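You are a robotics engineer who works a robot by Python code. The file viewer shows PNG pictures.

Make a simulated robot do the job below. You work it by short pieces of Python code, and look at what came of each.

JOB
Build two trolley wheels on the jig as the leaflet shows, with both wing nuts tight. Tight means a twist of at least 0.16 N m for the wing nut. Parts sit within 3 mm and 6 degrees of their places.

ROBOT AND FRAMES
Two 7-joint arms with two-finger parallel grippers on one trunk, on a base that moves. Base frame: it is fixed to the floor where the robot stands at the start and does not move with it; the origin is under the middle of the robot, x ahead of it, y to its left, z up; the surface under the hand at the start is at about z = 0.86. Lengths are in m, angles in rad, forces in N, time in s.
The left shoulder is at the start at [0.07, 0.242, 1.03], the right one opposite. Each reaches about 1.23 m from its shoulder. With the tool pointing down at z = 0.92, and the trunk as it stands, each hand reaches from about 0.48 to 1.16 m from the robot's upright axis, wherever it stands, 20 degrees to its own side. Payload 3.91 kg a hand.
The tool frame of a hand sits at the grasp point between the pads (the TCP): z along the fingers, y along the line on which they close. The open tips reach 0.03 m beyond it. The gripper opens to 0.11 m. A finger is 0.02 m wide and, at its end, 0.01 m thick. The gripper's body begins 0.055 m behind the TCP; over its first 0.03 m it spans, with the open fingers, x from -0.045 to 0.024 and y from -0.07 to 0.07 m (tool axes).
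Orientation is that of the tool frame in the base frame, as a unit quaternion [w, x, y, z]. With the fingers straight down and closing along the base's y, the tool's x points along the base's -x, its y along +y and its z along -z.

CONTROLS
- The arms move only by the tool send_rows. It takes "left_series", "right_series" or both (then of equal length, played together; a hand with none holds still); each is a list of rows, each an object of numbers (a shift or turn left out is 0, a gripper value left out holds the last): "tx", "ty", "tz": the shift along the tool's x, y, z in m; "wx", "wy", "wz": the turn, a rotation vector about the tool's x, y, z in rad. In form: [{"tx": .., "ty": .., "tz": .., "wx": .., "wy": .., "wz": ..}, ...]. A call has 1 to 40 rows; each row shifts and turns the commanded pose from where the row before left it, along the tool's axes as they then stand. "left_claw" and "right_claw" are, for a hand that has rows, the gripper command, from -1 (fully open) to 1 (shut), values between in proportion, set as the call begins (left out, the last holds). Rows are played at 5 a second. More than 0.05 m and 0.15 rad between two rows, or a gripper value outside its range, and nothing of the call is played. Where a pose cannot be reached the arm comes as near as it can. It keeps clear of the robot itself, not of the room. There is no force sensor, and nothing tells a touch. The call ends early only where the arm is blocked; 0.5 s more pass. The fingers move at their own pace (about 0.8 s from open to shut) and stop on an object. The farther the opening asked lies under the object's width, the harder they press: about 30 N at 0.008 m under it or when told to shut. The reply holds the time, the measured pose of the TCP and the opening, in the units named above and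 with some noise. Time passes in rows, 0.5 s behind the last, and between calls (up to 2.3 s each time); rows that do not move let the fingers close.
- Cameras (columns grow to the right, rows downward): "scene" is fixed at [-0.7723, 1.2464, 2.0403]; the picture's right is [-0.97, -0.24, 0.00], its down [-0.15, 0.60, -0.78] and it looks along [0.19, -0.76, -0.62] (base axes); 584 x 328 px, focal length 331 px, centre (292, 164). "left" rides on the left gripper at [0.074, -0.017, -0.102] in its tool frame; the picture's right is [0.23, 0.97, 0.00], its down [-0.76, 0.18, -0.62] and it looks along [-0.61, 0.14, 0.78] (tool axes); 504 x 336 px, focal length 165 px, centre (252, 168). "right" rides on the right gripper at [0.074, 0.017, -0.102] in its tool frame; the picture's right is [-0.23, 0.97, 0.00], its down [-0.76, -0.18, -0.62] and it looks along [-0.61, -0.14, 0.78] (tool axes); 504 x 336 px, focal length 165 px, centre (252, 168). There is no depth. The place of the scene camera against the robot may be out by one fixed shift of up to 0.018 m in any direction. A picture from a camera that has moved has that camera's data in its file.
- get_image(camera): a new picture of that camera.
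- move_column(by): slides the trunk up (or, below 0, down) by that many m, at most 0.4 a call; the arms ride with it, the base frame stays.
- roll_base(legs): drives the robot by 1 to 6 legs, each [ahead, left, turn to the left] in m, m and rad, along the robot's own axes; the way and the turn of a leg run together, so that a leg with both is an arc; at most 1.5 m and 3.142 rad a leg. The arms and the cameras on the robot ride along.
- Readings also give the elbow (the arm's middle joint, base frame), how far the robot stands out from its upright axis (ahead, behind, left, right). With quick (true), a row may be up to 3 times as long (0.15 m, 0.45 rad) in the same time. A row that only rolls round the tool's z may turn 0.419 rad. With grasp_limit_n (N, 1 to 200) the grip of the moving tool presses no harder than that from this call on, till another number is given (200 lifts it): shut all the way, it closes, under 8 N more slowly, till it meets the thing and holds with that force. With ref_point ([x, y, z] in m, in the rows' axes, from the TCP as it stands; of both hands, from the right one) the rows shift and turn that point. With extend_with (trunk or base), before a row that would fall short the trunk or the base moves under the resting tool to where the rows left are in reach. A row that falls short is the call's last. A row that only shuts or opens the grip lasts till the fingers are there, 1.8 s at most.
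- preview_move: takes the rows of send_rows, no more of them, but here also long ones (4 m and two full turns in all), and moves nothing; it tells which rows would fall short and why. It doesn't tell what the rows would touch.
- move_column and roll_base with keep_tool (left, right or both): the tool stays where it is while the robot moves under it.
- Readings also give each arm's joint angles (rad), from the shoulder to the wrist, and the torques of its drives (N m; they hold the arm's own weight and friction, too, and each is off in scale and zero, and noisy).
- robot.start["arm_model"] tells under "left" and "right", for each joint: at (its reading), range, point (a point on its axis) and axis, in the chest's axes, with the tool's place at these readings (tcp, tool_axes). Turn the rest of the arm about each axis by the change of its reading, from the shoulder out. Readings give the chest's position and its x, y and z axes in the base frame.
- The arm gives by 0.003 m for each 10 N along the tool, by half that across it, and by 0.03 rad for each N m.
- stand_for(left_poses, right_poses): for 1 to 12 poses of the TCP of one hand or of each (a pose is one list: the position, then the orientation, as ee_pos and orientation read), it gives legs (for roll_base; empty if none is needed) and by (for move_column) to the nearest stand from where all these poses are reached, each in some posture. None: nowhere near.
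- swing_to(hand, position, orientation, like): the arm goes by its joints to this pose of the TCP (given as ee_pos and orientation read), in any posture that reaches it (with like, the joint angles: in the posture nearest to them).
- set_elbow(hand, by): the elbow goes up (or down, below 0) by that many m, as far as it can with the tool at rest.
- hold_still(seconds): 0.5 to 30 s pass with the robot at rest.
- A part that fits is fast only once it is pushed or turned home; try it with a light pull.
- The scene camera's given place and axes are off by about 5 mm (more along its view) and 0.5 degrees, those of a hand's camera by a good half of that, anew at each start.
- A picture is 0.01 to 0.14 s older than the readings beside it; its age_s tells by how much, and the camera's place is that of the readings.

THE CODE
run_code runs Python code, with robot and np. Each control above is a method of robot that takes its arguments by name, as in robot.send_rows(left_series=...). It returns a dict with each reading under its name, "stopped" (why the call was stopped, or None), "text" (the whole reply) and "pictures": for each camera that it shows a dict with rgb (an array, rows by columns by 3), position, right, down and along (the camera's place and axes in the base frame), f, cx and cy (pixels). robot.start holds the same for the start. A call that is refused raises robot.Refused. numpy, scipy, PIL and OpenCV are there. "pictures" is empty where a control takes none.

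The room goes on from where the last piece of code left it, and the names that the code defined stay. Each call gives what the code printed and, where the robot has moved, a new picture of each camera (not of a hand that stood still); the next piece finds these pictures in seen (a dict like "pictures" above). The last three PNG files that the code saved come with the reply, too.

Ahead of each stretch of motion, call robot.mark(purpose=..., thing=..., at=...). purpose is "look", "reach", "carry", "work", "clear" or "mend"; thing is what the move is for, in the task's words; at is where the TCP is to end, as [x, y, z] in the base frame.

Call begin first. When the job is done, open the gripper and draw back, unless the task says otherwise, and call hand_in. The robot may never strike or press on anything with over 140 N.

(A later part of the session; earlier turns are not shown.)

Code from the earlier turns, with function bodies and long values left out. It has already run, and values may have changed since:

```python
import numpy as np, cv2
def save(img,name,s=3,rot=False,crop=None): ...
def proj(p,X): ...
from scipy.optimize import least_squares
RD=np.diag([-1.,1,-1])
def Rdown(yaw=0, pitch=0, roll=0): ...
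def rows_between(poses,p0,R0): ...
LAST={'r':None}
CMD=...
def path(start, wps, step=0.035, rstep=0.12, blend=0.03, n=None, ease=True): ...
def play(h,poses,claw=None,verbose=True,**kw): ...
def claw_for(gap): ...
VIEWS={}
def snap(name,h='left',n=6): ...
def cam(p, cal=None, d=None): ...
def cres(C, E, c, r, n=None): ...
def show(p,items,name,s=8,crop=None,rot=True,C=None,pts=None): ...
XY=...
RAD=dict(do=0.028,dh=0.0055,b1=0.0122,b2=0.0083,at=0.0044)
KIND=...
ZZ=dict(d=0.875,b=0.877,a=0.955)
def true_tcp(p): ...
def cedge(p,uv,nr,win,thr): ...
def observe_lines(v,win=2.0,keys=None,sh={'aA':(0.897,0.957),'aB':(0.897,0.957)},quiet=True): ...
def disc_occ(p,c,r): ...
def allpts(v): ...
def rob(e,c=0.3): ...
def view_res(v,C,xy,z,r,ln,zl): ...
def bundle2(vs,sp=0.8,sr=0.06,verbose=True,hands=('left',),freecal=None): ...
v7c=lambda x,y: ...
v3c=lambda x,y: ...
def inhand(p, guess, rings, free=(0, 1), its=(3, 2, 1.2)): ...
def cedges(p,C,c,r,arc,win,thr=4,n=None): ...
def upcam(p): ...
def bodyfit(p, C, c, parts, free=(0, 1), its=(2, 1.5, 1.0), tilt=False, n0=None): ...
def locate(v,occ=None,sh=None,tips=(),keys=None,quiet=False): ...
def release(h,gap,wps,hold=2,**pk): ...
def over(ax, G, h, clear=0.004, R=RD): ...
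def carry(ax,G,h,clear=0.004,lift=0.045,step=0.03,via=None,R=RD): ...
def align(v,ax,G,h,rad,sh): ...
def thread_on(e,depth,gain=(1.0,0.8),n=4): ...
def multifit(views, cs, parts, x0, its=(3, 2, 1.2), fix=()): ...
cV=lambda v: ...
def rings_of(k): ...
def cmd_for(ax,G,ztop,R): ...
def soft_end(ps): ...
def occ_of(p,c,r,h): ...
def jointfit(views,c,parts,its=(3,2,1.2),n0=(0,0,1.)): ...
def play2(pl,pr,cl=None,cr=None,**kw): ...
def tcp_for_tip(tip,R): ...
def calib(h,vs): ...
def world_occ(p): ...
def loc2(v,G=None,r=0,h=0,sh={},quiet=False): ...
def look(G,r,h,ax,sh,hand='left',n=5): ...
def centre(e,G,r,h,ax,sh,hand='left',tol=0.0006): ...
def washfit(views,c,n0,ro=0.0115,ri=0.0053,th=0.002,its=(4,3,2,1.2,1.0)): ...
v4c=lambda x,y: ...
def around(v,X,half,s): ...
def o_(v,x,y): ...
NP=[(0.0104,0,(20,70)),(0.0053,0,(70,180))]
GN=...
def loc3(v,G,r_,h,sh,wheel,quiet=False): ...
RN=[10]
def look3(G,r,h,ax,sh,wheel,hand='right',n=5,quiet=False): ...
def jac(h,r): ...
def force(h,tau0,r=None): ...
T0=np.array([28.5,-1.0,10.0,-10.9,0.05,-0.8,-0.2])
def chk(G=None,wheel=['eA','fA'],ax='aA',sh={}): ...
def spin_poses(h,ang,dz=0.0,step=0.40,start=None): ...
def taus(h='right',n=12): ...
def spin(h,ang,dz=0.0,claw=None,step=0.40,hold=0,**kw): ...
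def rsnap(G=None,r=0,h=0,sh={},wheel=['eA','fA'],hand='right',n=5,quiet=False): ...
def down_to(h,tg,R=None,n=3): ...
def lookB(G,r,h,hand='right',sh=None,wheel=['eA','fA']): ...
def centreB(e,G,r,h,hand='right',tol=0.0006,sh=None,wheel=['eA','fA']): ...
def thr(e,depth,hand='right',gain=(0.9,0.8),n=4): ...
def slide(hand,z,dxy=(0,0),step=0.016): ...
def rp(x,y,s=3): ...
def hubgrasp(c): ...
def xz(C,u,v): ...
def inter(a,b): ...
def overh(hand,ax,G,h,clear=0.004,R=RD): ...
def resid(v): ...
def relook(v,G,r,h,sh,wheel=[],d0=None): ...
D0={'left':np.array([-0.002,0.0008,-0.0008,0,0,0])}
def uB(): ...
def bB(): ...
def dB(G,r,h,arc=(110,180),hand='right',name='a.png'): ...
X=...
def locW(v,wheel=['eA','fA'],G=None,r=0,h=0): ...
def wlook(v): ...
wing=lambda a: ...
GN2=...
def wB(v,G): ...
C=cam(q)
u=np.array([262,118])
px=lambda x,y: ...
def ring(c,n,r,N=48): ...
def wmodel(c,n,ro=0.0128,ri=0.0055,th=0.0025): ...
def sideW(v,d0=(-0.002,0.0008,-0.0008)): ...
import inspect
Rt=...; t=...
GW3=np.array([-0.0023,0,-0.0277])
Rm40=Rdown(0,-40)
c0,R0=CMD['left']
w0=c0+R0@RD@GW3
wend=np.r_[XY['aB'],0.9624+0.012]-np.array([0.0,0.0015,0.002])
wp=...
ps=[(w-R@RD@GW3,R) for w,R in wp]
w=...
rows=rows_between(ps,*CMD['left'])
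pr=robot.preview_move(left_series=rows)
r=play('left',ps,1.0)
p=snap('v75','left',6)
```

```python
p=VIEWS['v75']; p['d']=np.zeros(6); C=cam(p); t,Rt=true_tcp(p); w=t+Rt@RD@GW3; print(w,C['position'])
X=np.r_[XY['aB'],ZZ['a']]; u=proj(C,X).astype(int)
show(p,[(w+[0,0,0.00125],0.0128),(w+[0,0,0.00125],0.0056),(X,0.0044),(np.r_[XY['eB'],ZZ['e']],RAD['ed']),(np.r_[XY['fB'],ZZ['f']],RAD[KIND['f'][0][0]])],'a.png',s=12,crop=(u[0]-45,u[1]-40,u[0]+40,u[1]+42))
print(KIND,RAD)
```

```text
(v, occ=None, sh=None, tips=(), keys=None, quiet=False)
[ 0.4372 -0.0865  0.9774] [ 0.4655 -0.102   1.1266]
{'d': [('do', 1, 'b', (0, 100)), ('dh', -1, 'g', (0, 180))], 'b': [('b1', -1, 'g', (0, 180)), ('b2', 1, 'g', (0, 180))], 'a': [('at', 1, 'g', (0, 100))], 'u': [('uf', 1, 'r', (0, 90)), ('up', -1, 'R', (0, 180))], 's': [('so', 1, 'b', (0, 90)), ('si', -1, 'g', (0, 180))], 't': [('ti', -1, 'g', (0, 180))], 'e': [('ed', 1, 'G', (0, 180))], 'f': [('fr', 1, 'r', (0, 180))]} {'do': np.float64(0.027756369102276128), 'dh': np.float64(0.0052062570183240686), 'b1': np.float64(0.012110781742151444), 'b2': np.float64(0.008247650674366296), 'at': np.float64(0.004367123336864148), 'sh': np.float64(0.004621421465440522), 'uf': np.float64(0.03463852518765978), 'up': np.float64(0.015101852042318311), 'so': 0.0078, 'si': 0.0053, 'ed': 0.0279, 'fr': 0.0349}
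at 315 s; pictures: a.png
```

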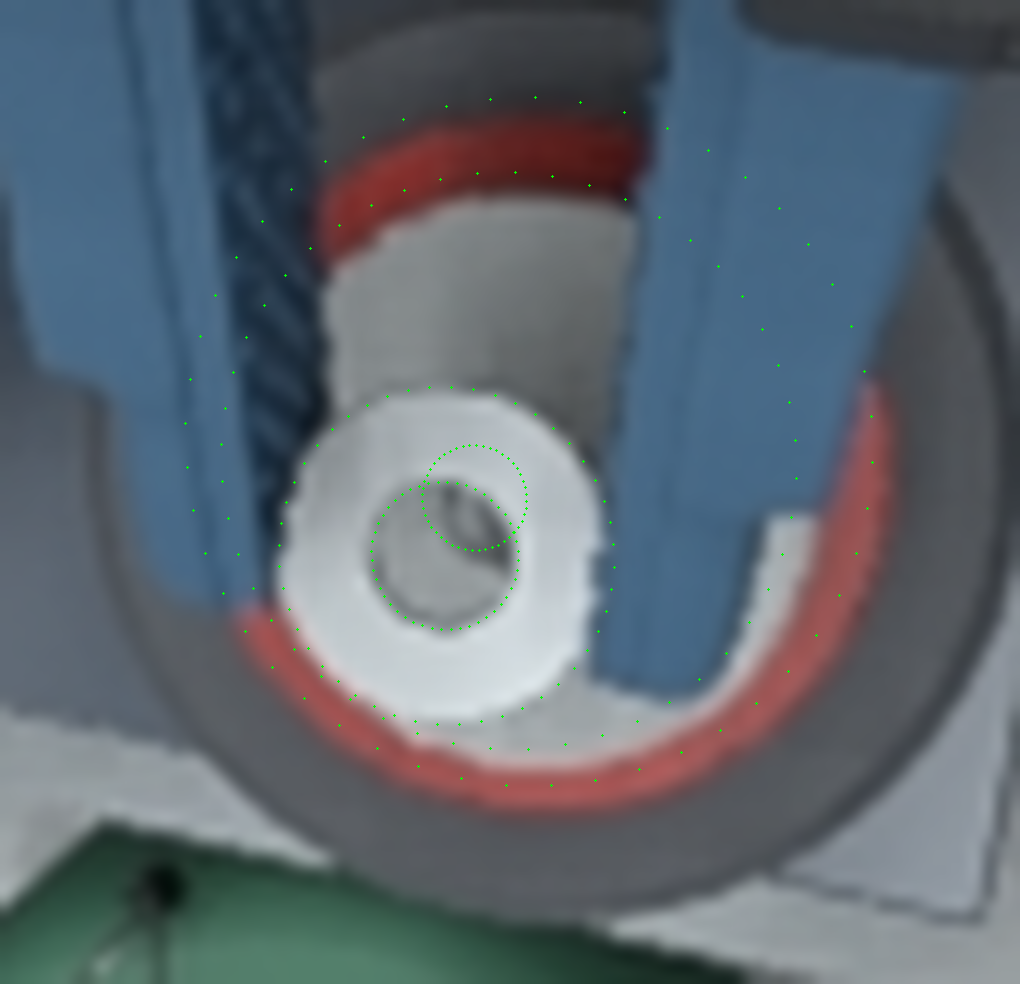

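```python
def topW(v,wg=None,dz=0.0,plot=True):
    q=VIEWS[v]; q['d']=np.zeros(6); C=cam(q); t,Rt=true_tcp(q); w=t+Rt@RD@(GW3 if wg is None else wg)+[0,0,0.00125]
    rgb=q['rgb'].astype(float)
    def notblue(E):
        ok=np.ones(len(E),bool)
        for du in(-2,0,2):
            for dv in(-2,0,2):
                px=rgb[np.clip((E[:,1]+dv).astype(int),0,335),np.clip((E[:,0]+du).astype(int),0,503)]
                ok&=~((px[:,2]-px[:,0])>22)
        return E[ok]
    # washer
    for win in(2,1.5,1.0):
        Es=[notblue(cedges(q,C,w,0.0126,(0,180),win)),cedges(q,C,w,0.0056,(0,180),win)]
        def f(x): 
            c=np.r_[x[:2]/1000,w[2]]; return np.r_[cres(C,Es[0],c,x[2]/1000),cres(C,Es[1],c,x[3]/1000)]
        s=least_squares(f,np.r_[w[:2]*1000,12.6,5.6],loss='cauchy',f_scale=0.25); w[:2]=s.x[:2]/1000
    print('washer',(w*1000).round(2),'radii',s.x[2:].round(2),[len(E) for E in Es],np.median(abs(s.fun)).round(2),'in tool',(RD@Rt.T@(w-[0,0,0.00125]-t)*1000).round(2))
    EW=Es; occ=occ_of(q,w,0.0128,0.0025)
    c=np.r_[XY['aB'],0.0]+[-0.002,-0.0005,dz]; parts=[(0.0279,0.9367),(0.0349,0.9273)]
    for win in(2.5,1.5,1.0):
        Es=[]
        for r_,z in parts:
            E=notblue(cedges(q,C,c+[0,0,z],r_,(0,180),win)); Es.append(E[~occ(E)] if len(E) else E)
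        def f(x): return np.concatenate([cres(C,E,np.r_[x[:2]/1000,z+dz],x[2+i]/1000) for i,(E,(r_,z)) in enumerate(zip(Es,parts))])
        s=least_squares(f,np.r_[c[:2]*1000,27.9,34.9],loss='cauchy',f_scale=0.25); c[:2]=s.x[:2]/1000
    print('wheel',(c*1000).round(2),'radii',s.x[2:].round(2),[len(E) for E in Es],np.median(abs(s.fun)).round(2))
    for E,(r_,z) in zip(Es,parts):
        s=least_squares(lambda x:cres(C,E,np.r_[x[:2]/1000,z+dz],x[2]/1000),np.r_[c[:2]*1000,r_*1000],loss='cauchy',f_scale=0.25); print('   single',s.x.round(2))
    e=np.r_[w[:2]-c[:2],w[2]-0.0025-(ZZ['a']+dz)]; print('hole-axle',(e*1000).round(2),'tcp',(t*1000).round(1),'cmd',(q['cmd'][0]*1000).round(1))
    if plot:
        u=proj(C,w).astype(int)
        show(q,[(w,0.0126),(w,0.0056),(c+[0,0,ZZ['a']],0.0044)],'a.png',s=12,crop=(u[0]-50,u[1]-35,u[0]+35,u[1]+47),pts=np.concatenate(Es+EW))
    return e,w,c,t,Rt
e,w,c,t,Rt=topW('v75')
D0['left']=np.zeros(6)
try:
    t2,Rt2=loc3('v75',GW3,0.013,0.0025,{},['eB','fB','eA','fA']); resid('v75')
except Exception as ex: print(ex)
```

```text
washer [437.15 -86.14 978.6 ] radii [12.57  5.75] [45, 38] 0.15 in tool [ -2.36   0.33 -27.75]
wheel [438.23 -88.25   0.  ] radii [28.18 34.93] [51, 103] 0.13
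   single [437.63 -88.46  27.82]
   single [438.34 -88.21  34.97]
hole-axle [-1.08  2.11 13.74] tcp [456.9 -86.5 997. ] cmd [459.  -87.9 992.1]
v75 tcp [458.64 -84.04 997.61] -cmd [-0.33  3.86  5.47] rot [-0.33  0.31 -0.21] d [1.63 2.56 0.66] [-0.05 -0.04  0.06] sd [0.32 0.31 0.21] rms 0.44 ['eB', 'fB', 'eA', 'fA', 'pr']
v75 {'eB': [(83, -0.05, 0.32)], 'fB': [(107, 0.27, 0.3)], 'eA': [(134, -0.02, 0.26)], 'fA': [(115, 0.2, 0.23)], 'pr': (31, -0.24, 0.16)}
at 315 s; pictures: a.png
```

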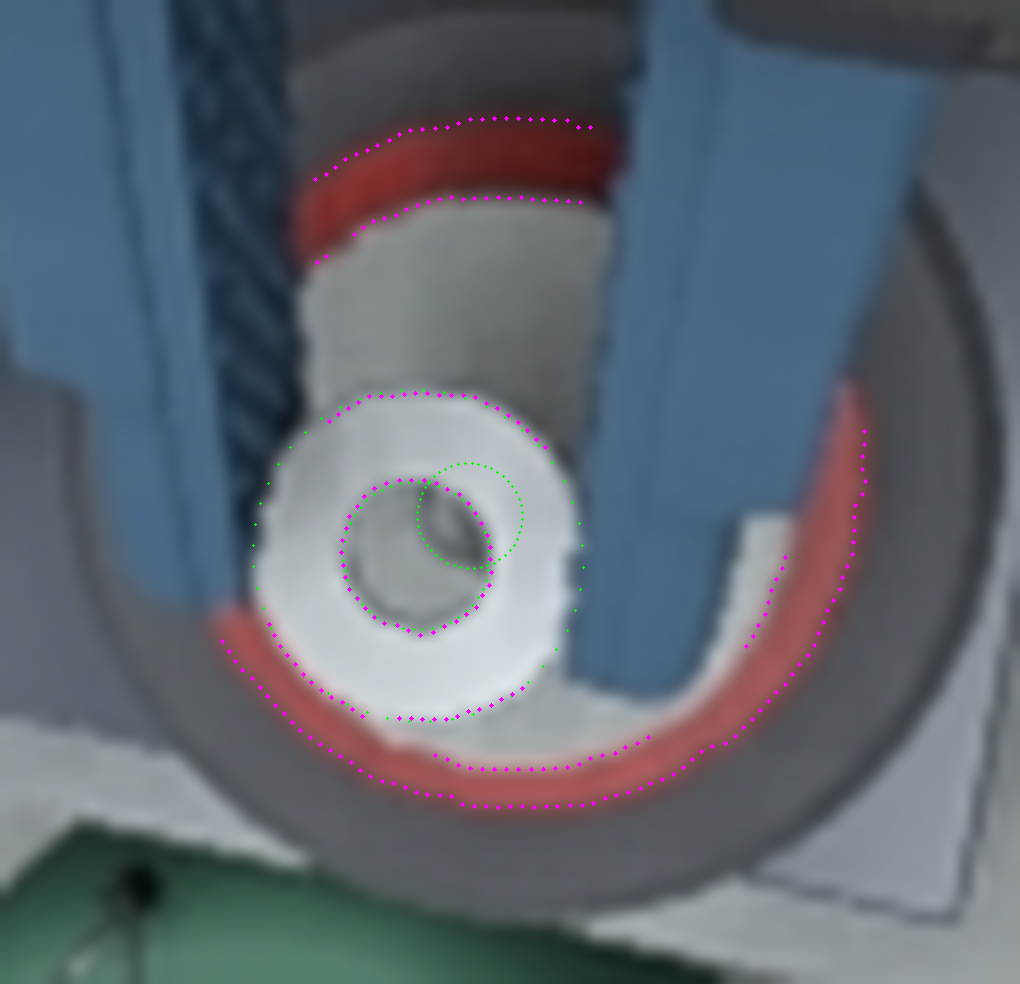

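```python
tg=CMD['left'][0]+np.array([0.0008,-0.0024,-0.0112])
robot.mark(purpose='mend',thing='washer',at=[float(x) for x in tg-[0,0,0.015]])
r=down_to('left',tg,n=3)
p=snap('v76','left',8); print(r['left_joint torques'])
e,w,c,t,Rt=topW('v76')
t2,Rt2=loc3('v76',GW3,0.013,0.0025,{},['eB','fB','eA','fA']); resid('v76'); print('e',((t2+Rt2@RD@(GW3+[0,0.0003,0])-[0,0,0.00125]-np.r_[XY['aB'],ZZ['a']])*1000).round(2))
u=proj(cam(p),t2+Rt2@RD@GW3).astype(int)
save(p['rgb'],'b.png',s=24,rot=True,crop=(u[0]-20,u[1]-20,u[0]+20,u[1]+20))
```

```text
left t 316.0 n 3 stop None pos [ 0.4577 -0.0874  0.9839] err mm [-2.1  2.9  3. ] rot [-0.15 -0.01 -0.07] gap 0.0233
[51.01, -0.64, 15.82, -2.13, 0.97, 0.27, 0.06]
washer [438.75 -87.08 966.25] radii [12.58  5.63] [46, 38] 0.08 in tool [ -2.26   0.19 -27.67]
wheel [438.4  -86.97   0.  ] radii [27.9  34.67] [73, 110] 0.13
   single [438.23 -87.47  27.81]
   single [438.71 -86.82  34.88]
hole-axle [ 0.35 -0.11  1.39] tcp [458.4 -87.2 984.7] cmd [459.8 -90.3 980.9]
v76 tcp [459.85 -86.33 985.91] -cmd [0.08 3.97 4.97] rot [-0.32  0.2  -0.21] d [1.39 1.03 1.27] [-0.05 -0.05 -0.  ] sd [0.3  0.29 0.21] rms 0.44 ['eB', 'fB', 'eA', 'fA', 'pr']
v76 {'eB': [(90, 0.0, 0.3)], 'fB': [(113, 0.3, 0.31)], 'eA': [(135, -0.03, 0.22)], 'fA': [(121, 0.21, 0.24)], 'pr': (22, -0.34, 0.14)}
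e [0.82 0.33 2.62]
at 316 s; pictures: scene, left, a.png, b.png
```

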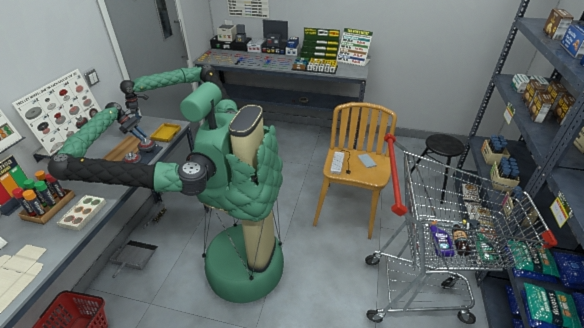

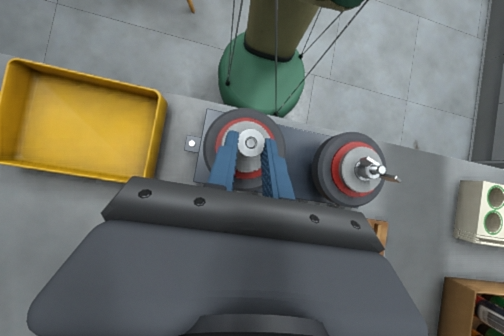

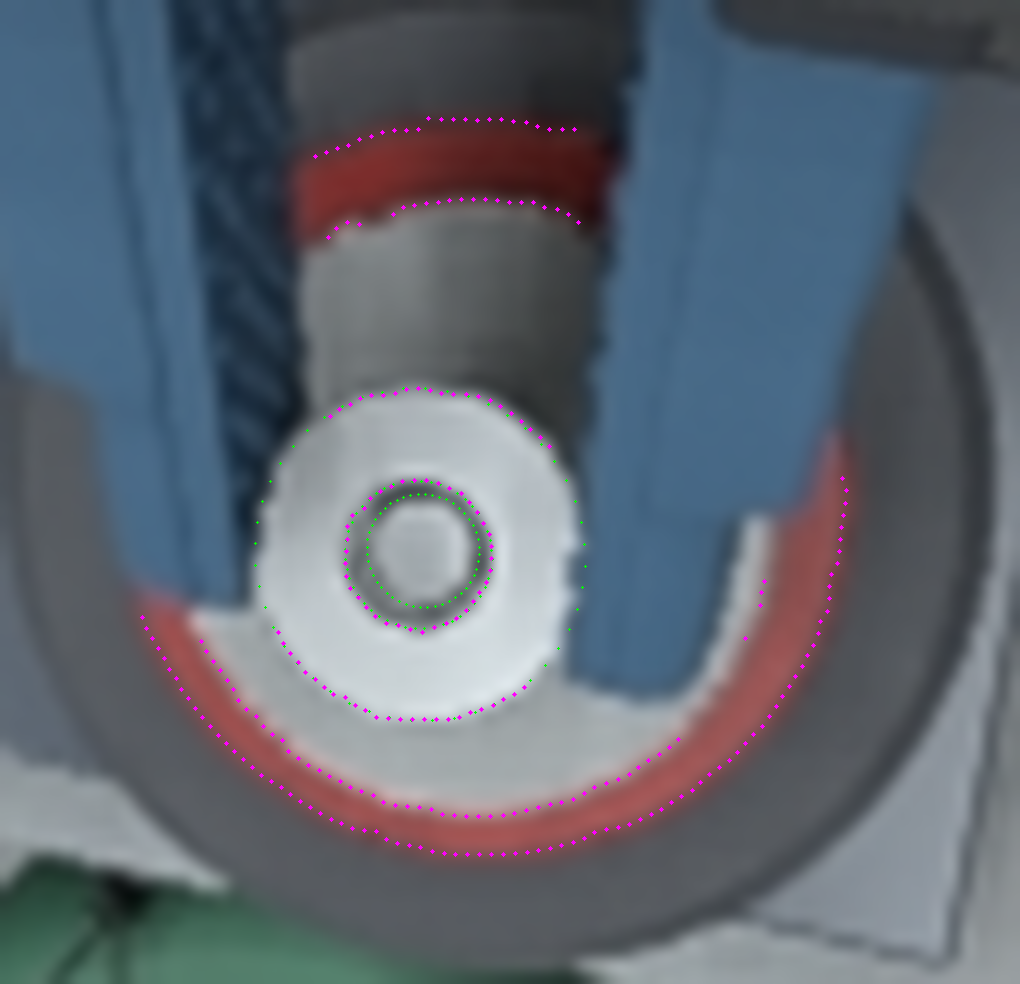

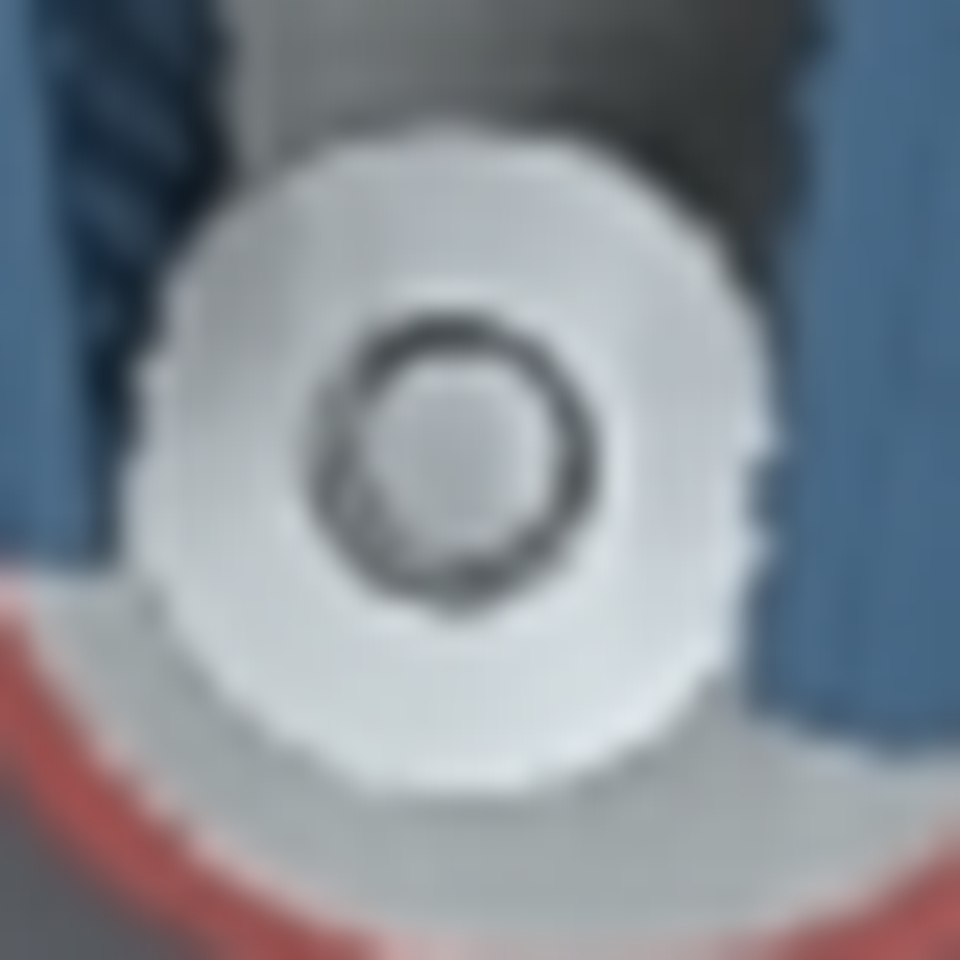

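```python
def tipW(v,dzs=0.0012):
    e,w,c,t,Rt=topW(v,plot=False); q=VIEWS[v]; C=cam(q)
    a=np.r_[c[:2],ZZ['a']-dzs]; ra=0.004
    for win in(0.9,0.7,0.6):
        E=cedges(q,C,a,ra,(0,180),win)
        s=least_squares(lambda x:cres(C,E,np.r_[x[:2]/1000,a[2]],x[2]/1000),np.r_[a[:2]*1000,ra*1000],loss='cauchy',f_scale=0.25); a[:2]=s.x[:2]/1000; ra=s.x[2]/1000
    print('tip',s.x.round(2),len(E),np.median(abs(s.fun)).round(2),'hole-tip',((w-a)*1000).round(2))
    u=proj(C,w).astype(int)
    show(q,[(w,0.0126),(w,0.0056),(a,ra)],'a.png',s=24,crop=(u[0]-20,u[1]-20,u[0]+20,u[1]+20),pts=E)
    return w-a
d=tipW('v76')
```

```text
washer [438.75 -87.08 966.25] radii [12.58  5.63] [46, 38] 0.08 in tool [ -2.26   0.19 -27.67]
wheel [438.4  -86.97   0.  ] radii [27.9  34.67] [73, 110] 0.13
   single [438.23 -87.47  27.81]
   single [438.71 -86.82  34.88]
hole-axle [ 0.35 -0.11  1.39] tcp [458.4 -87.2 984.7] cmd [459.8 -90.3 980.9]
tip [438.17 -86.8    3.81] 24 0.08 hole-tip [ 0.58 -0.29  5.09]
at 316 s; pictures: a.png
```

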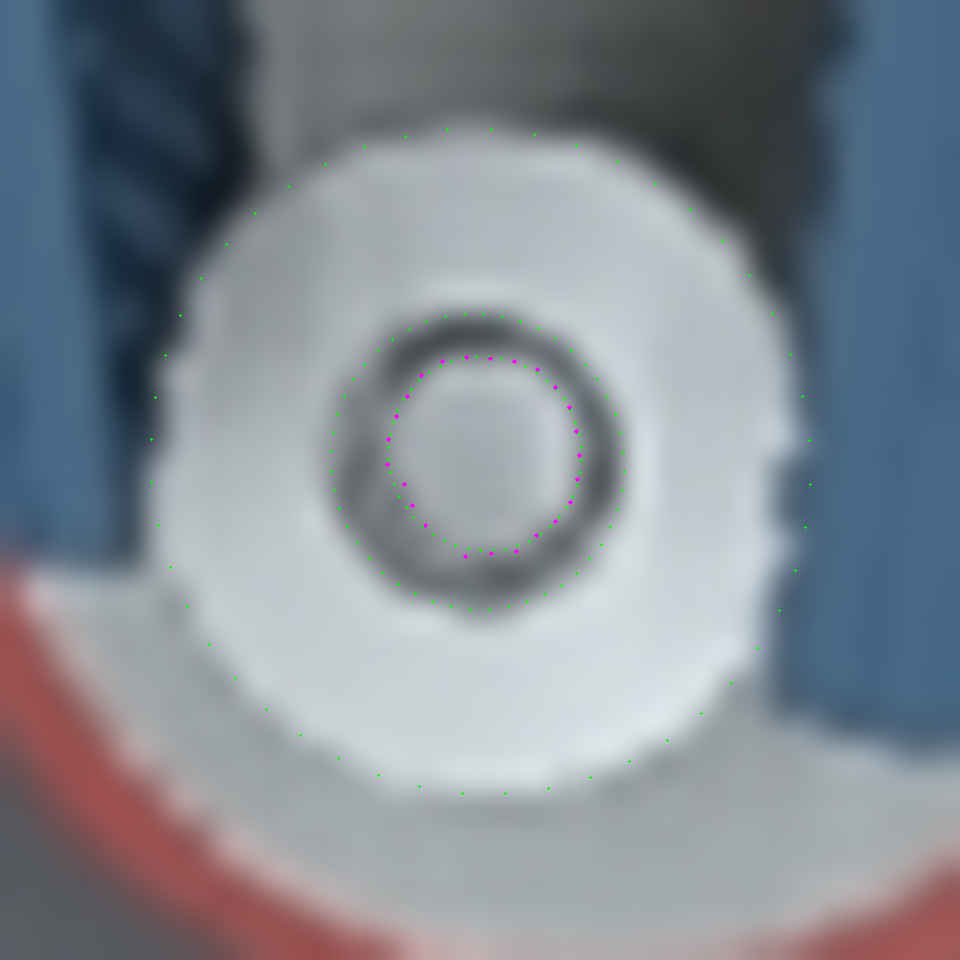

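```python
r=thr(np.array([0.0006,-0.0001,0.0026]),0.0026,'left',gain=(0.9,0.8),n=3)
p=snap('v77','left',8); print(r['left_joint torques'])
d=tipW('v77')
t2,Rt2=loc3('v77',GW3,0.013,0.0025,{},['eB','fB','eA','fA']); print('e',((t2+Rt2@RD@(GW3+[0,0.0003,0])-[0,0,0.00125]-np.r_[XY['aB'],ZZ['a']])*1000).round(2))
```

```text
left t 316.9 n 3 stop None pos [ 0.4578 -0.089   0.9787] err mm [-1.4  1.2  3. ] rot [-0.15 -0.01 -0.07] gap 0.0233
[51.46, -0.99, 16.21, -2.02, 0.91, 0.25, 0.03]
washer [439.11 -86.93 961.4 ] radii [12.67  5.62] [46, 37] 0.1 in tool [ -2.24   0.25 -27.65]
wheel [439.03 -86.76   0.  ] radii [28.01 34.89] [85, 115] 0.17
   single [438.86 -87.12  27.99]
   single [439.19 -86.62  34.99]
hole-axle [ 0.08 -0.17 -3.47] tcp [458.7 -87.2 979.8] cmd [459.2 -90.2 975.7]
tip [438.88 -86.75   4.02] 27 0.05 hole-tip [ 0.23 -0.18  0.23]
v77 tcp [459.38 -86.44 980.11] -cmd [0.15 3.78 4.37] rot [-0.22  0.2  -0.21] d [0.53 0.92 0.35] [-0.06 -0.07  0.04] sd [0.33 0.22 0.21] rms 0.44 ['eB', 'fB', 'eA', 'fA', 'bl', 'pr']
e [ 0.34  0.25 -3.17]
at 317 s; pictures: scene, left, a.png
```

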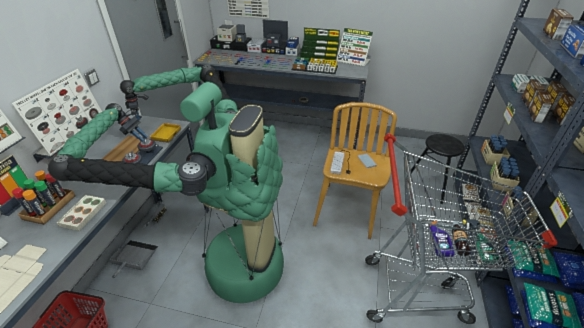

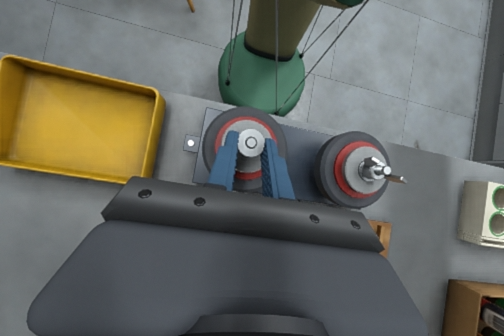

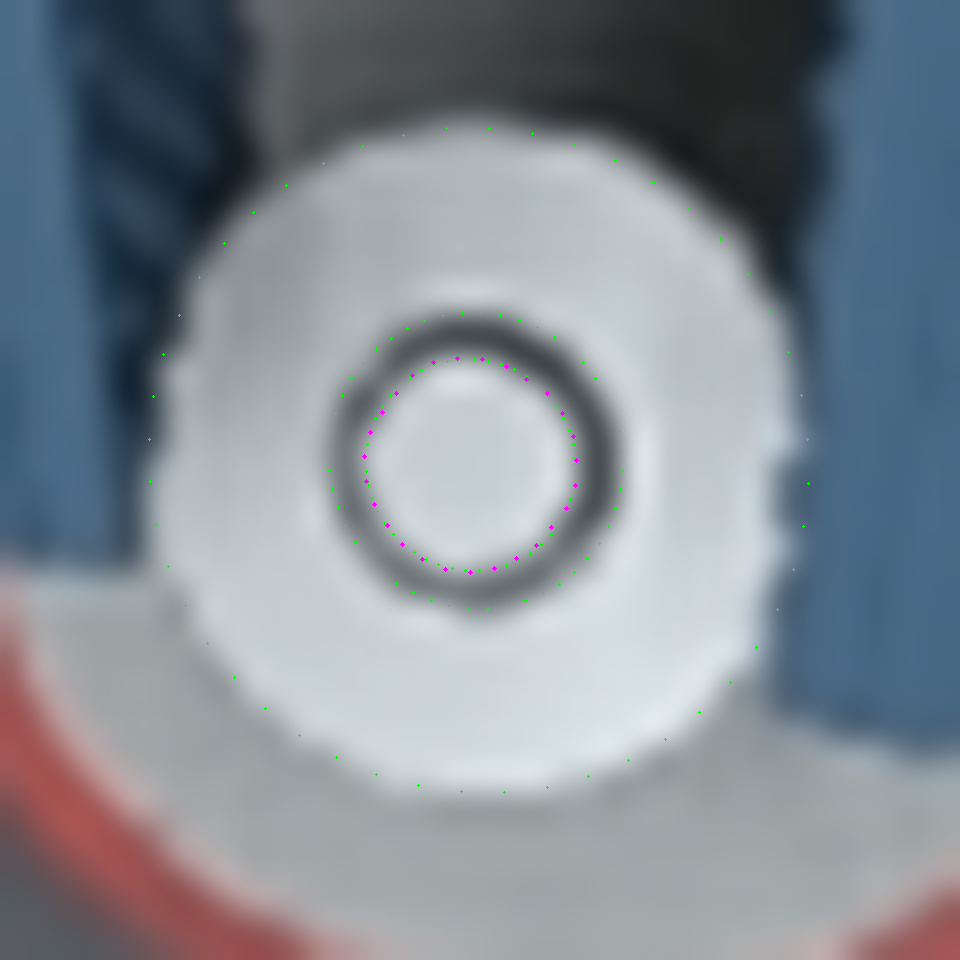

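```python
r=thr(np.array([0.0001,0.0,0.0]),0.0045,'left',gain=(0.9,0.8),n=3)
p=snap('v78','left',8); print(r['left_joint torques'])
d=tipW('v78')
t2,Rt2=loc3('v78',GW3,0.013,0.0025,{},['eB','fB','eA','fA']); print('e',((t2+Rt2@RD@(GW3+[0,0.0003,0])-[0,0,0.00125]-np.r_[XY['aB'],ZZ['a']])*1000).round(2))
```

```text
left t 317.8 n 3 stop None pos [ 0.4567 -0.087   0.9739] err mm [-2.4  3.2  2.7] rot [-0.15 -0.01 -0.07] gap 0.0233
[51.54, -1.16, 15.81, -2.25, 0.88, 0.41, 0.02]
washer [438.75 -88.01 957.15] radii [12.76  5.48] [44, 31] 0.09 in tool [ -2.14   0.14 -27.57]
wheel [438.87 -88.15   0.  ] radii [27.93 34.81] [95, 120] 0.17
   single [438.73 -88.58  27.96]
   single [439.21 -88.03  35.02]
hole-axle [-0.13  0.14 -7.72] tcp [458.2 -88.2 975.6] cmd [459.1 -90.2 971.2]
tip [438.92 -88.24   3.99] 28 0.05 hole-tip [-0.17  0.23 -4.02]
v78 tcp [459.01 -85.99 975.83] -cmd [-0.13  4.23  4.59] rot [-0.27  0.14 -0.2 ] d [0.73 2.39 0.29] [-0.1  -0.05  0.  ] sd [0.27 0.22 0.2 ] rms 0.45 ['eB', 'fB', 'eA', 'fA', 'bl', 'pr']
e [-0.01  0.69 -7.48]
at 318 s; pictures: scene, left, a.png
```

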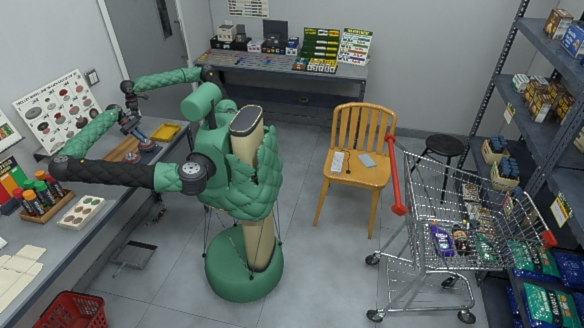

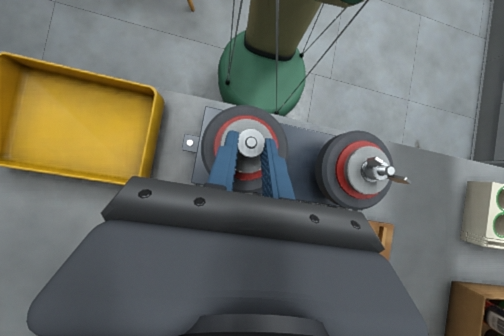

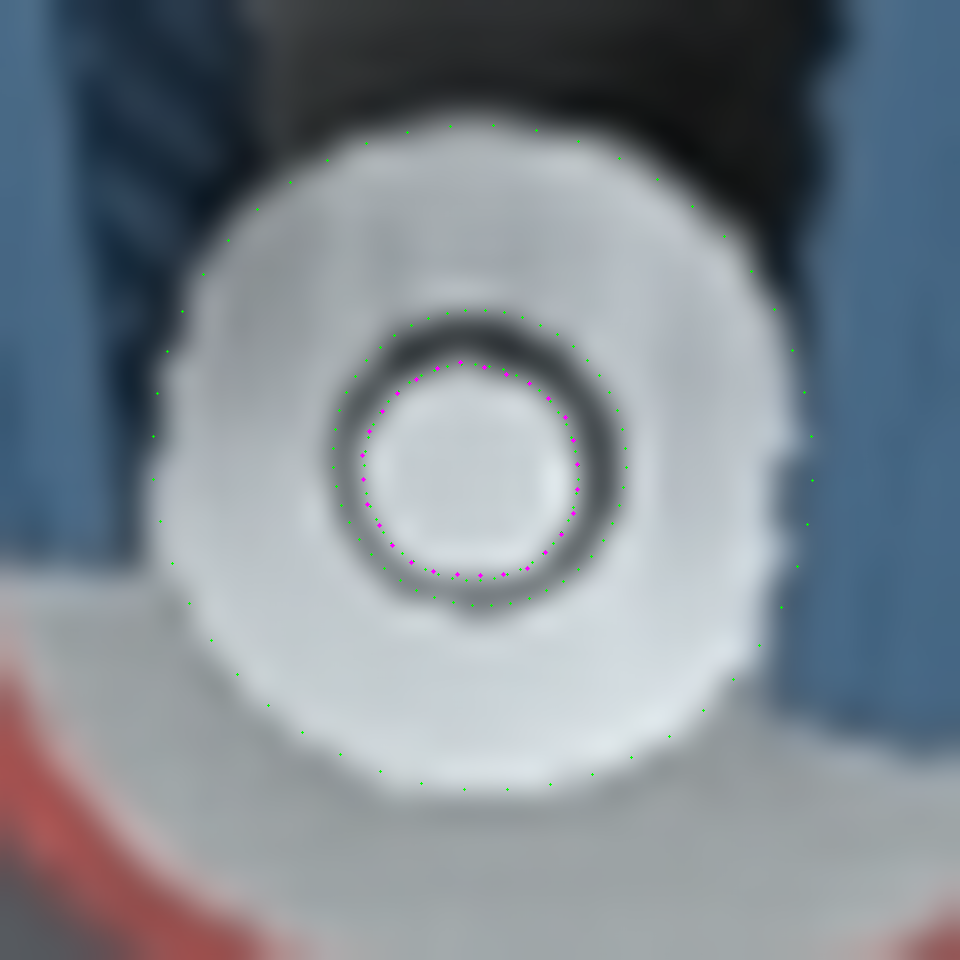

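```python
r=thr(np.array([-0.0001,0.0003,0.0]),0.0052,'left',gain=(0.9,0.8),n=3)
p=snap('v79','left',4); print(r['left_joint torques'])
e,w,c,t,Rt=topW('v79',plot=False)
if abs(r['left_finger_gap']-0.0233)<0.001 and np.linalg.norm((RD@Rt.T@(w-[0,0,0.00125]-t)-GW3)[:2])<0.001:
    robot.mark(purpose='clear',thing='washer',at=[float(x) for x in CMD['left'][0]])
    r=play('left',[CMD['left']]*2,claw_for(0.045))
    p=snap('v80','left',8); print(r['left_joint torques'])
    u=proj(cam(p),np.r_[XY['aB'],0.94]).astype(int)
    save(p['rgb'],'b.png',s=12,rot=True,crop=(u[0]-40,u[1]-40,u[0]+40,u[1]+40))
```

```text
left t 318.9 n 3 stop None pos [ 0.4586 -0.0886  0.9698] err mm [-0.6  1.9  3.8] rot [-0.15 -0.01 -0.07] gap 0.0233
[50.97, -1.22, 15.77, -1.91, 0.87, 0.24, 0.06]
washer [440.14 -88.32 953.34] radii [12.78  5.42] [43, 31] 0.1 in tool [ -2.13   0.19 -27.56]
wheel [439.18 -88.02   0.  ] radii [28.02 34.97] [96, 135] 0.15
   single [439.07 -88.35  28.03]
   single [439.45 -87.91  35.12]
hole-axle [  0.96  -0.3  -11.53] tcp [459.5 -88.5 971.8] cmd [459.2 -90.5 966. ]
left t 319.6 n 2 stop None pos [ 0.4578 -0.0888  0.97  ] err mm [-1.4  1.7  4. ] rot [ 0.   -0.01  0.  ] gap 0.0454
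[51.15, -0.76, 15.84, -2.22, 0.97, 0.33, 0.05]
at 320 s; pictures: scene, left, b.png
```

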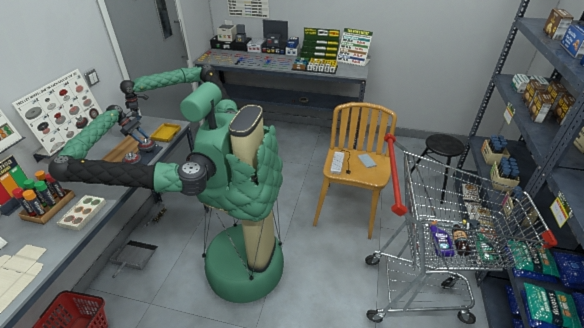

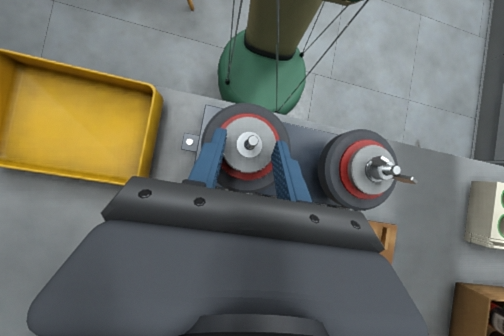

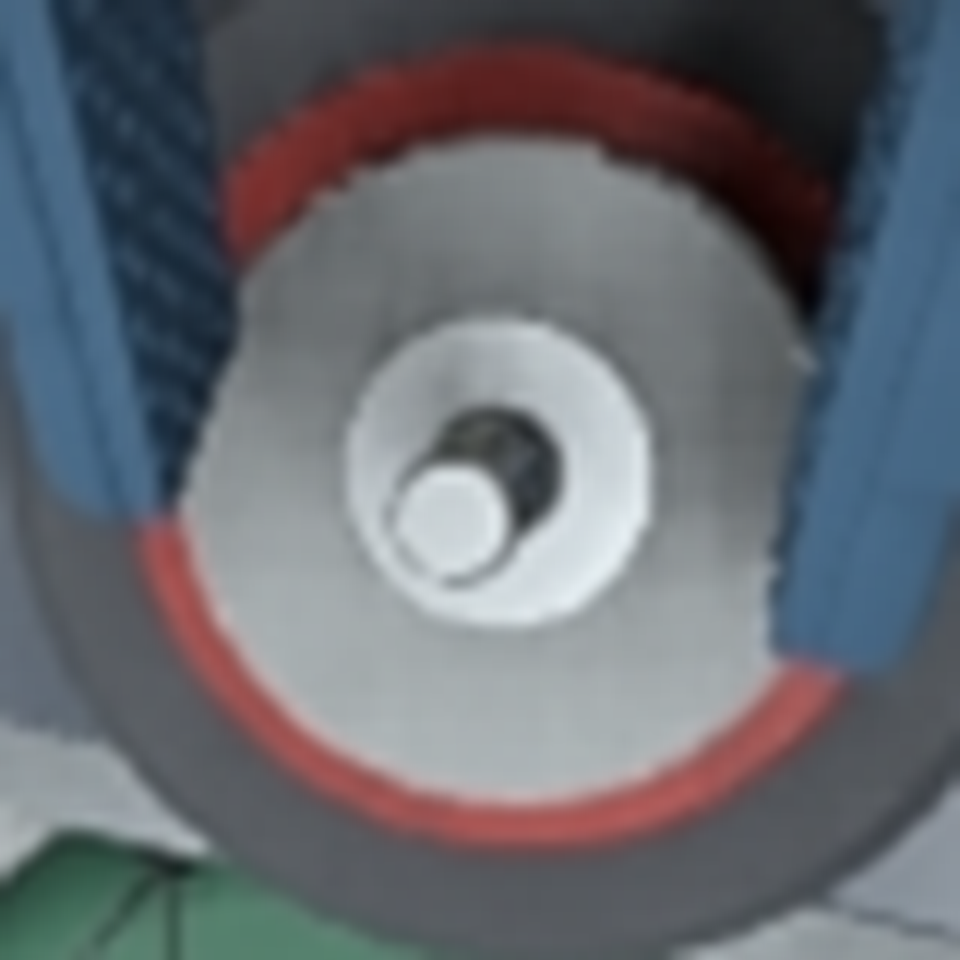

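```python
p=VIEWS['v80']; t2,Rt2=loc3('v80',None,0,0,{},['eB','fB','eA','fA']); C=cam(p)
w=np.r_[XY['aB'],0.9395]
for win in(2,1.5,1.0):
    E=cedges(p,C,w,0.0127,(25,180),win)
    s=least_squares(lambda x:cres(C,E,x/1000,0.0127),w*1000,loss='cauchy',f_scale=0.25); w=s.x/1000
print('washer top',(w*1000).round(2),len(E),np.median(abs(s.fun)))
print(GN2, NP, T0 if 'T0' in globals() else None, LAST['r']['right_joint angles'], LAST['r']['left_elbow'] if 'left_elbow' in LAST['r'] else list(LAST['r'].keys()))
```

```text
v80 tcp [459.58 -86.59 970.6 ] -cmd [0.35 3.87 4.56] rot [-0.21  0.17 -0.23] d [ 0.06  2.45 -0.67] [-0.1  -0.04  0.04] sd [0.25 0.21 0.21] rms 0.47 ['eB', 'fB', 'eA', 'fA', 'bl', 'pr']
washer top [439.62 -86.15 938.75] 68 0.07862695744549213
[ 0.0009  0.0008 -0.0255] [(0.0104, 0, (20, 70)), (0.0053, 0, (70, 180))] [ 28.5   -1.    10.   -10.9    0.05  -0.8   -0.2 ] [1.887, 0.956, -1.705, 1.869, -1.374, 1.637, -2.876] [0.4571, 0.4005, 1.1237]
at 320 s; pictures: none, as the robot has not moved
```

```python
R37=Rdown(37); GN2=np.array([0.0006,0.0002,-0.0255])
c0,R0=CMD['left']
pl=path(CMD['left'],[(c0+[0.02,0,0.05],R0),(np.array([0.51,0.05,1.04]),Rdown(0,-25)),(np.array([0.55,0.22,1.03]),Rdown(0,0))],step=0.04)
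hov=overh('right','aB',GN2,0.011,0.005,R37); print(hov)
pr=path(CMD['right'],[(np.array([0.52,-0.18,1.025]),R37),(hov+[0,0,0.018],R37),(hov,R37)],step=0.035,blend=0.02)
pr=[CMD['right']]*6+soft_end(pr)
print(len(pl),len(pr))
n=max(len(pl),len(pr)); 
for i in range(n): a=pl[min(i,len(pl)-1)][0]; b=pr[i][0]; print(i,a.round(3),b.round(3),np.linalg.norm(a-b).round(3))
rl=rows_between(pl+[pl[-1]]*(n-len(pl)),*CMD['left']); rr=rows_between(pr,*CMD['right'])
print(robot.preview_move(left_series=rl,right_series=rr)['text'])
rr2=rows_between(pr+spin_poses('right',2*np.pi,-0.02,start=pr[-1]),*CMD['right']); print(len(rr2),robot.preview_move(right_series=rr2)['text'])
print([j['range'] for j in robot.start['arm_model']['right']['joints']] if 'joints' in robot.start['arm_model']['right'] else robot.start['arm_model']['right'])
```

```text
[ 0.4379 -0.0875  1.0059]
11 17
0 [ 0.467 -0.09   0.985] [ 0.62  -0.295  0.98 ] 0.256
1 [ 0.479 -0.082  1.012] [ 0.62  -0.295  0.98 ] 0.258
2 [ 0.488 -0.05   1.023] [ 0.62  -0.295  0.98 ] 0.281
3 [ 0.496 -0.014  1.029] [ 0.62  -0.295  0.98 ] 0.311
4 [0.504 0.022 1.035] [ 0.62  -0.295  0.98 ] 0.342
5 [0.512 0.058 1.039] [ 0.62  -0.295  0.98 ] 0.374
6 [0.52  0.094 1.037] [ 0.608 -0.282  0.985] 0.39
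7 [0.529 0.131 1.035] [ 0.587 -0.258  0.995] 0.395
8 [0.538 0.167 1.033] [ 0.566 -0.233  1.004] 0.403
9 [0.546 0.204 1.031] [ 0.545 -0.209  1.014] 0.413
10 [0.55 0.22 1.03] [ 0.524 -0.185  1.022] 0.406
11 [0.55 0.22 1.03] [ 0.502 -0.16   1.025] 0.383
12 [0.55 0.22 1.03] [ 0.48  -0.135  1.024] 0.362
13 [0.55 0.22 1.03] [ 0.458 -0.11   1.024] 0.343
14 [0.55 0.22 1.03] [ 0.439 -0.088  1.018] 0.328
15 [0.55 0.22 1.03] [ 0.438 -0.088  1.009] 0.328
16 [0.55 0.22 1.03] [ 0.438 -0.088  1.006] 0.328
every row is in reach
34 right hand would fall short: row 22, 23, 24, 25, 26, 27, 28, 29, 30, 31, 32, 33, 34 (row 22: the arm would meet the other arm; short by 0.001 m and 0.314 rad; the last pose is in reach with the trunk moved by -0.05 m; with extend_with the robot looks for a place from which the rows are in reach)
{'at': [2.13785, 0.95923, -1.48999, 1.78024, -1.10968, 2.01271, -2.20191], 'range': [[-1.15192, 2.96706], [-0.40143, 2.56563], [-2.56563, 2.56563], [0.03491, 2.51327], [-2.86234, 2.86234], [-2.00713, 2.00713], [-3.00197, 3.00197]], 'point': [[0.0615, -0.1555, 0.0013], [0.0615, -0.2422, 0.0013], [0.1396, -0.375, 0.0521], [0.3457, -0.6637, 0.1894], [0.4523, -0.5723, 0.2743], [0.6311, -0.3245, 0.4221], [0.6319, -0.3246, 0.3671]], 'axis': [[0.0, -1.0, 0.0003], [0.5441, -0.0003, -0.839], [0.4817, -0.8187, 0.3127], [-0.5978, -0.0461, 0.8003], [0.5267, 0.73, 0.4355], [-0.8072, 0.5901, -0.013], [0.0156, -0.0007, -0.9999]], 'slides': [False, False, False, False, False, False, False], 'tcp': [0.634, -0.3247, 0.2321], 'tool_axes': [[-0.9999, 0.0, -0.0156], [0.0, 1.0, -0.0007], [0.0156, -0.0007, -0.9999]]}
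at 320 s; pictures: scene
```

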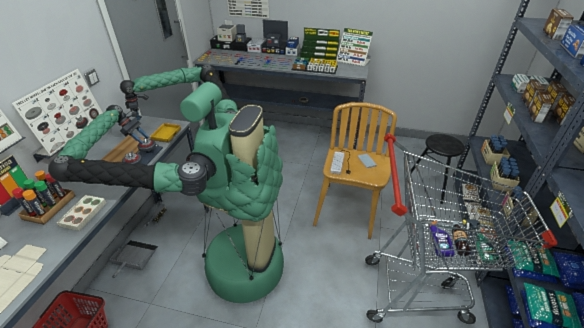

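```python
robot.mark(purpose='carry',thing='wing nut',at=[float(x) for x in hov])
r=play2(pl,pr,None,None)
print(r['right_joint angles'],r['right_joint torques'])
D0['left']=np.zeros(6)
e,p,t,Rt=lookB(GN2,0.024,0.011,sh={},wheel=['eB','fB','eA','fA']); v='r%d'%(RN[0]-1); resid(v)
c,n_,Es,m=bodyfit(p,upcam(p),GN2,NP,free=(0,1)); print('inhand',c*1000,m)
C=cam(p); u=proj(C,np.r_[XY['aB'],ZZ['a']]).astype(int)
show(p,[(np.r_[XY['aB'],ZZ['a']],0.0044),(t+Rt@RD@GN2,0.0104),(t+Rt@RD@GN2,0.0053),(np.r_[XY['aB'],0.9393],0.0127)],'b.png',s=11,crop=(u[0]-45,u[1]-40,u[0]+45,u[1]+45))
print(robot.preview_move(right_series=rows_between(spin_poses('right',2*np.pi,-0.02),*CMD['right']))['text'])
```

```text
left t 324.2 n 17 stop None pos [0.5507 0.2192 1.033 ] err mm [ 0.7 -0.8  3. ] rot [ 0.   -0.11  0.11] gap 0.0454
right t 324.2 n 17 stop None pos [ 0.4374 -0.0902  1.002 ] err mm [-0.5 -2.7 -3.9] rot [ 0.04 -0.11 -0.06] gap 0.019
[1.963, 0.752, -1.635, 2.225, -1.232, 1.559, -2.32] [25.4, -7.95, 8.57, -11.2, 0.15, -0.96, -0.19]
r93 tcp [ 438.28  -87.94 1002.63] -cmd [ 0.34 -0.42 -3.23] rot [-0.26  0.03 -0.2 ] d [0.29 1.28 0.31] [-0.24  0.14 -0.12] sd [0.21 0.26 0.22] rms 0.49 ['eB', 'fB', 'eA', 'fA', 'bf', 'pr', 'pn', 'br']
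r93 hole-axle [-0.78 -1.13  3.77] [25.4, -7.95, 8.57, -11.2, 0.15, -0.96, -0.19]
r93 {'eB': [(102, 0.13, 0.47)], 'fB': [(132, 0.19, 0.38)], 'eA': [(89, -0.01, 0.2)], 'fA': [(100, 0.15, 0.17)], 'bf': (18, 0.14, 0.08), 'pr': (30, -0.57, 0.17), 'pn': (78, -0.11, 0.23), 'br': (32, -0.01, 0.2)}
inhand [  1.4563   0.0695 -25.5   ] 0.27399936593444313
right hand would fall short: row 16, 17 (row 16: joint 3, 7 at its end (1 is at the shoulder); short by 0.002 m and 0.227 rad; another posture of the arm reaches the last pose; with extend_with the robot looks for a place from which the rows are in reach)
at 324 s; pictures: scene, right, left, b.png
```

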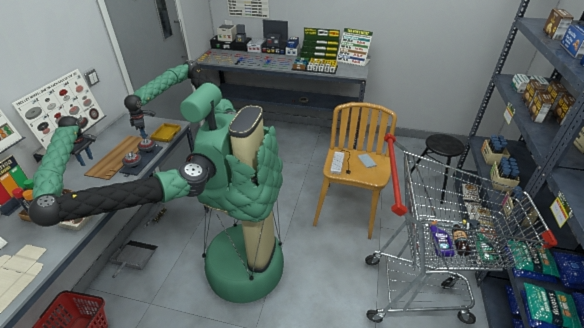

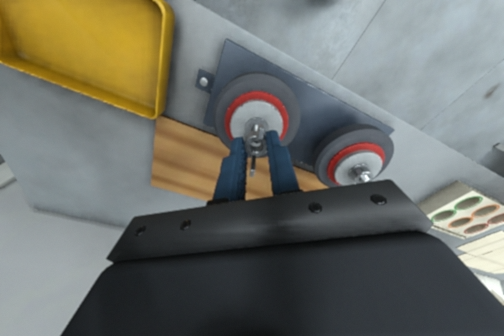

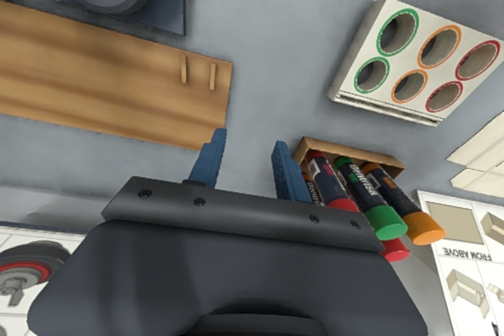

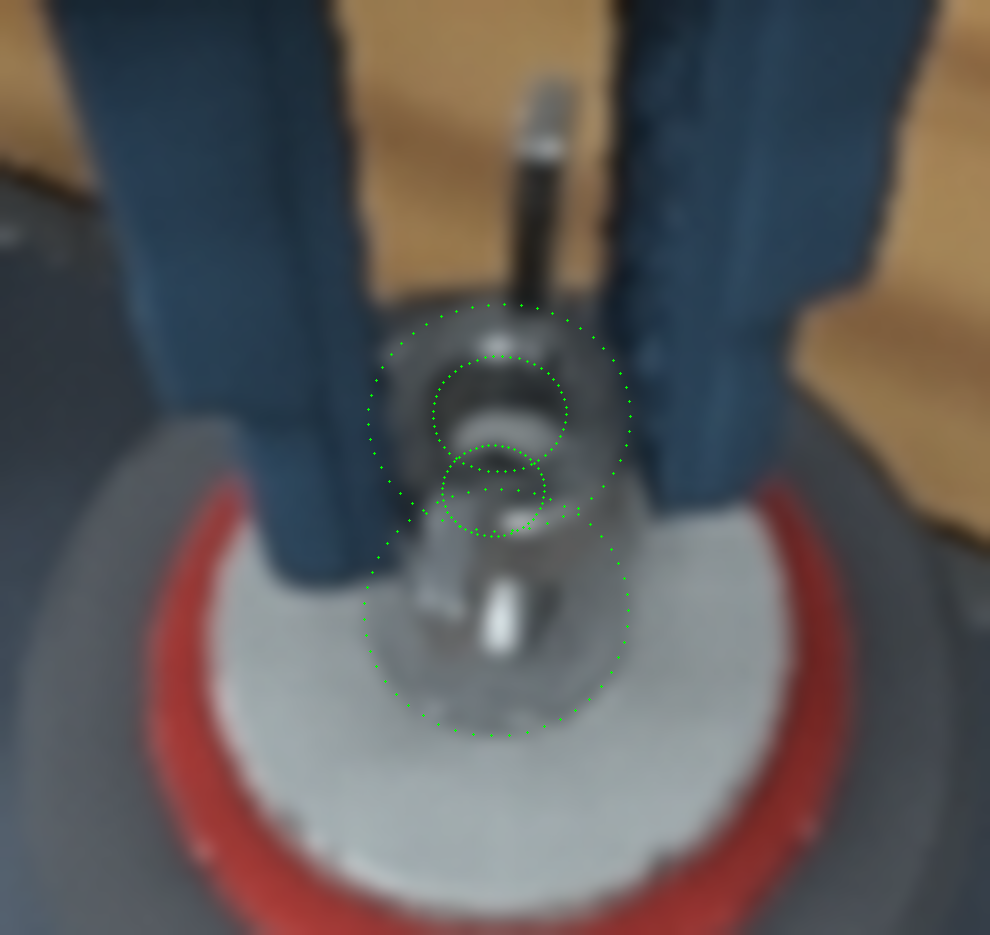

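```python
print(GN)
p=snap('r93b','right',16); U=upcam(p)
for G,name in((GN2,'a.png'),):
    u=proj(U,G).astype(int)
    show(p,[(G,0.0104),(G,0.0053),(G-[0,0,0.011],0.0053),(G-[0,0,0.011],0.0104)],name,s=22,crop=(u[0]-22,u[1]-24,u[0]+22,u[1]+22),C=U)
im=p['rgb'].astype(float); im=np.clip((im-20)*2.0,0,255).astype(np.uint8)
save(im,'b.png',s=22,rot=True,crop=(u[0]-22,u[1]-24,u[0]+22,u[1]+22))
# the same for the first nut at the moment it hovered above axle A
for k,q in VIEWS.items():
    if q.get('hand')=='right' and abs(q.get('gap',0)-0.019)<0.001: print(k,q['cmd'][0].round(4),round(q['gap'],4),q.get('t'))
```

```text
[ 0.0005 -0.0001 -0.0255]
r16 [0.4393 0.0572 0.9799] 0.0188 None
r17 [0.4393 0.0572 0.9777] 0.0189 None
r19 [0.4393 0.0572 0.9781] 0.0188 None
r21 [0.4393 0.0572 0.9778] 0.0188 None
r23 [0.4393 0.0572 0.9779] 0.019 None
r24 [0.4393 0.0572 0.9775] 0.0189 None
r25 [0.4393 0.0572 0.9773] 0.0189 None
r91 [ 0.607  -0.15    0.9022] 0.019 None
r92 [ 0.62  -0.215  0.975] 0.019 None
r93 [ 0.4379 -0.0875  1.0059] 0.019 None
r93b [ 0.4379 -0.0875  1.0059] 0.019 None
at 324 s; pictures: a.png, b.png
```

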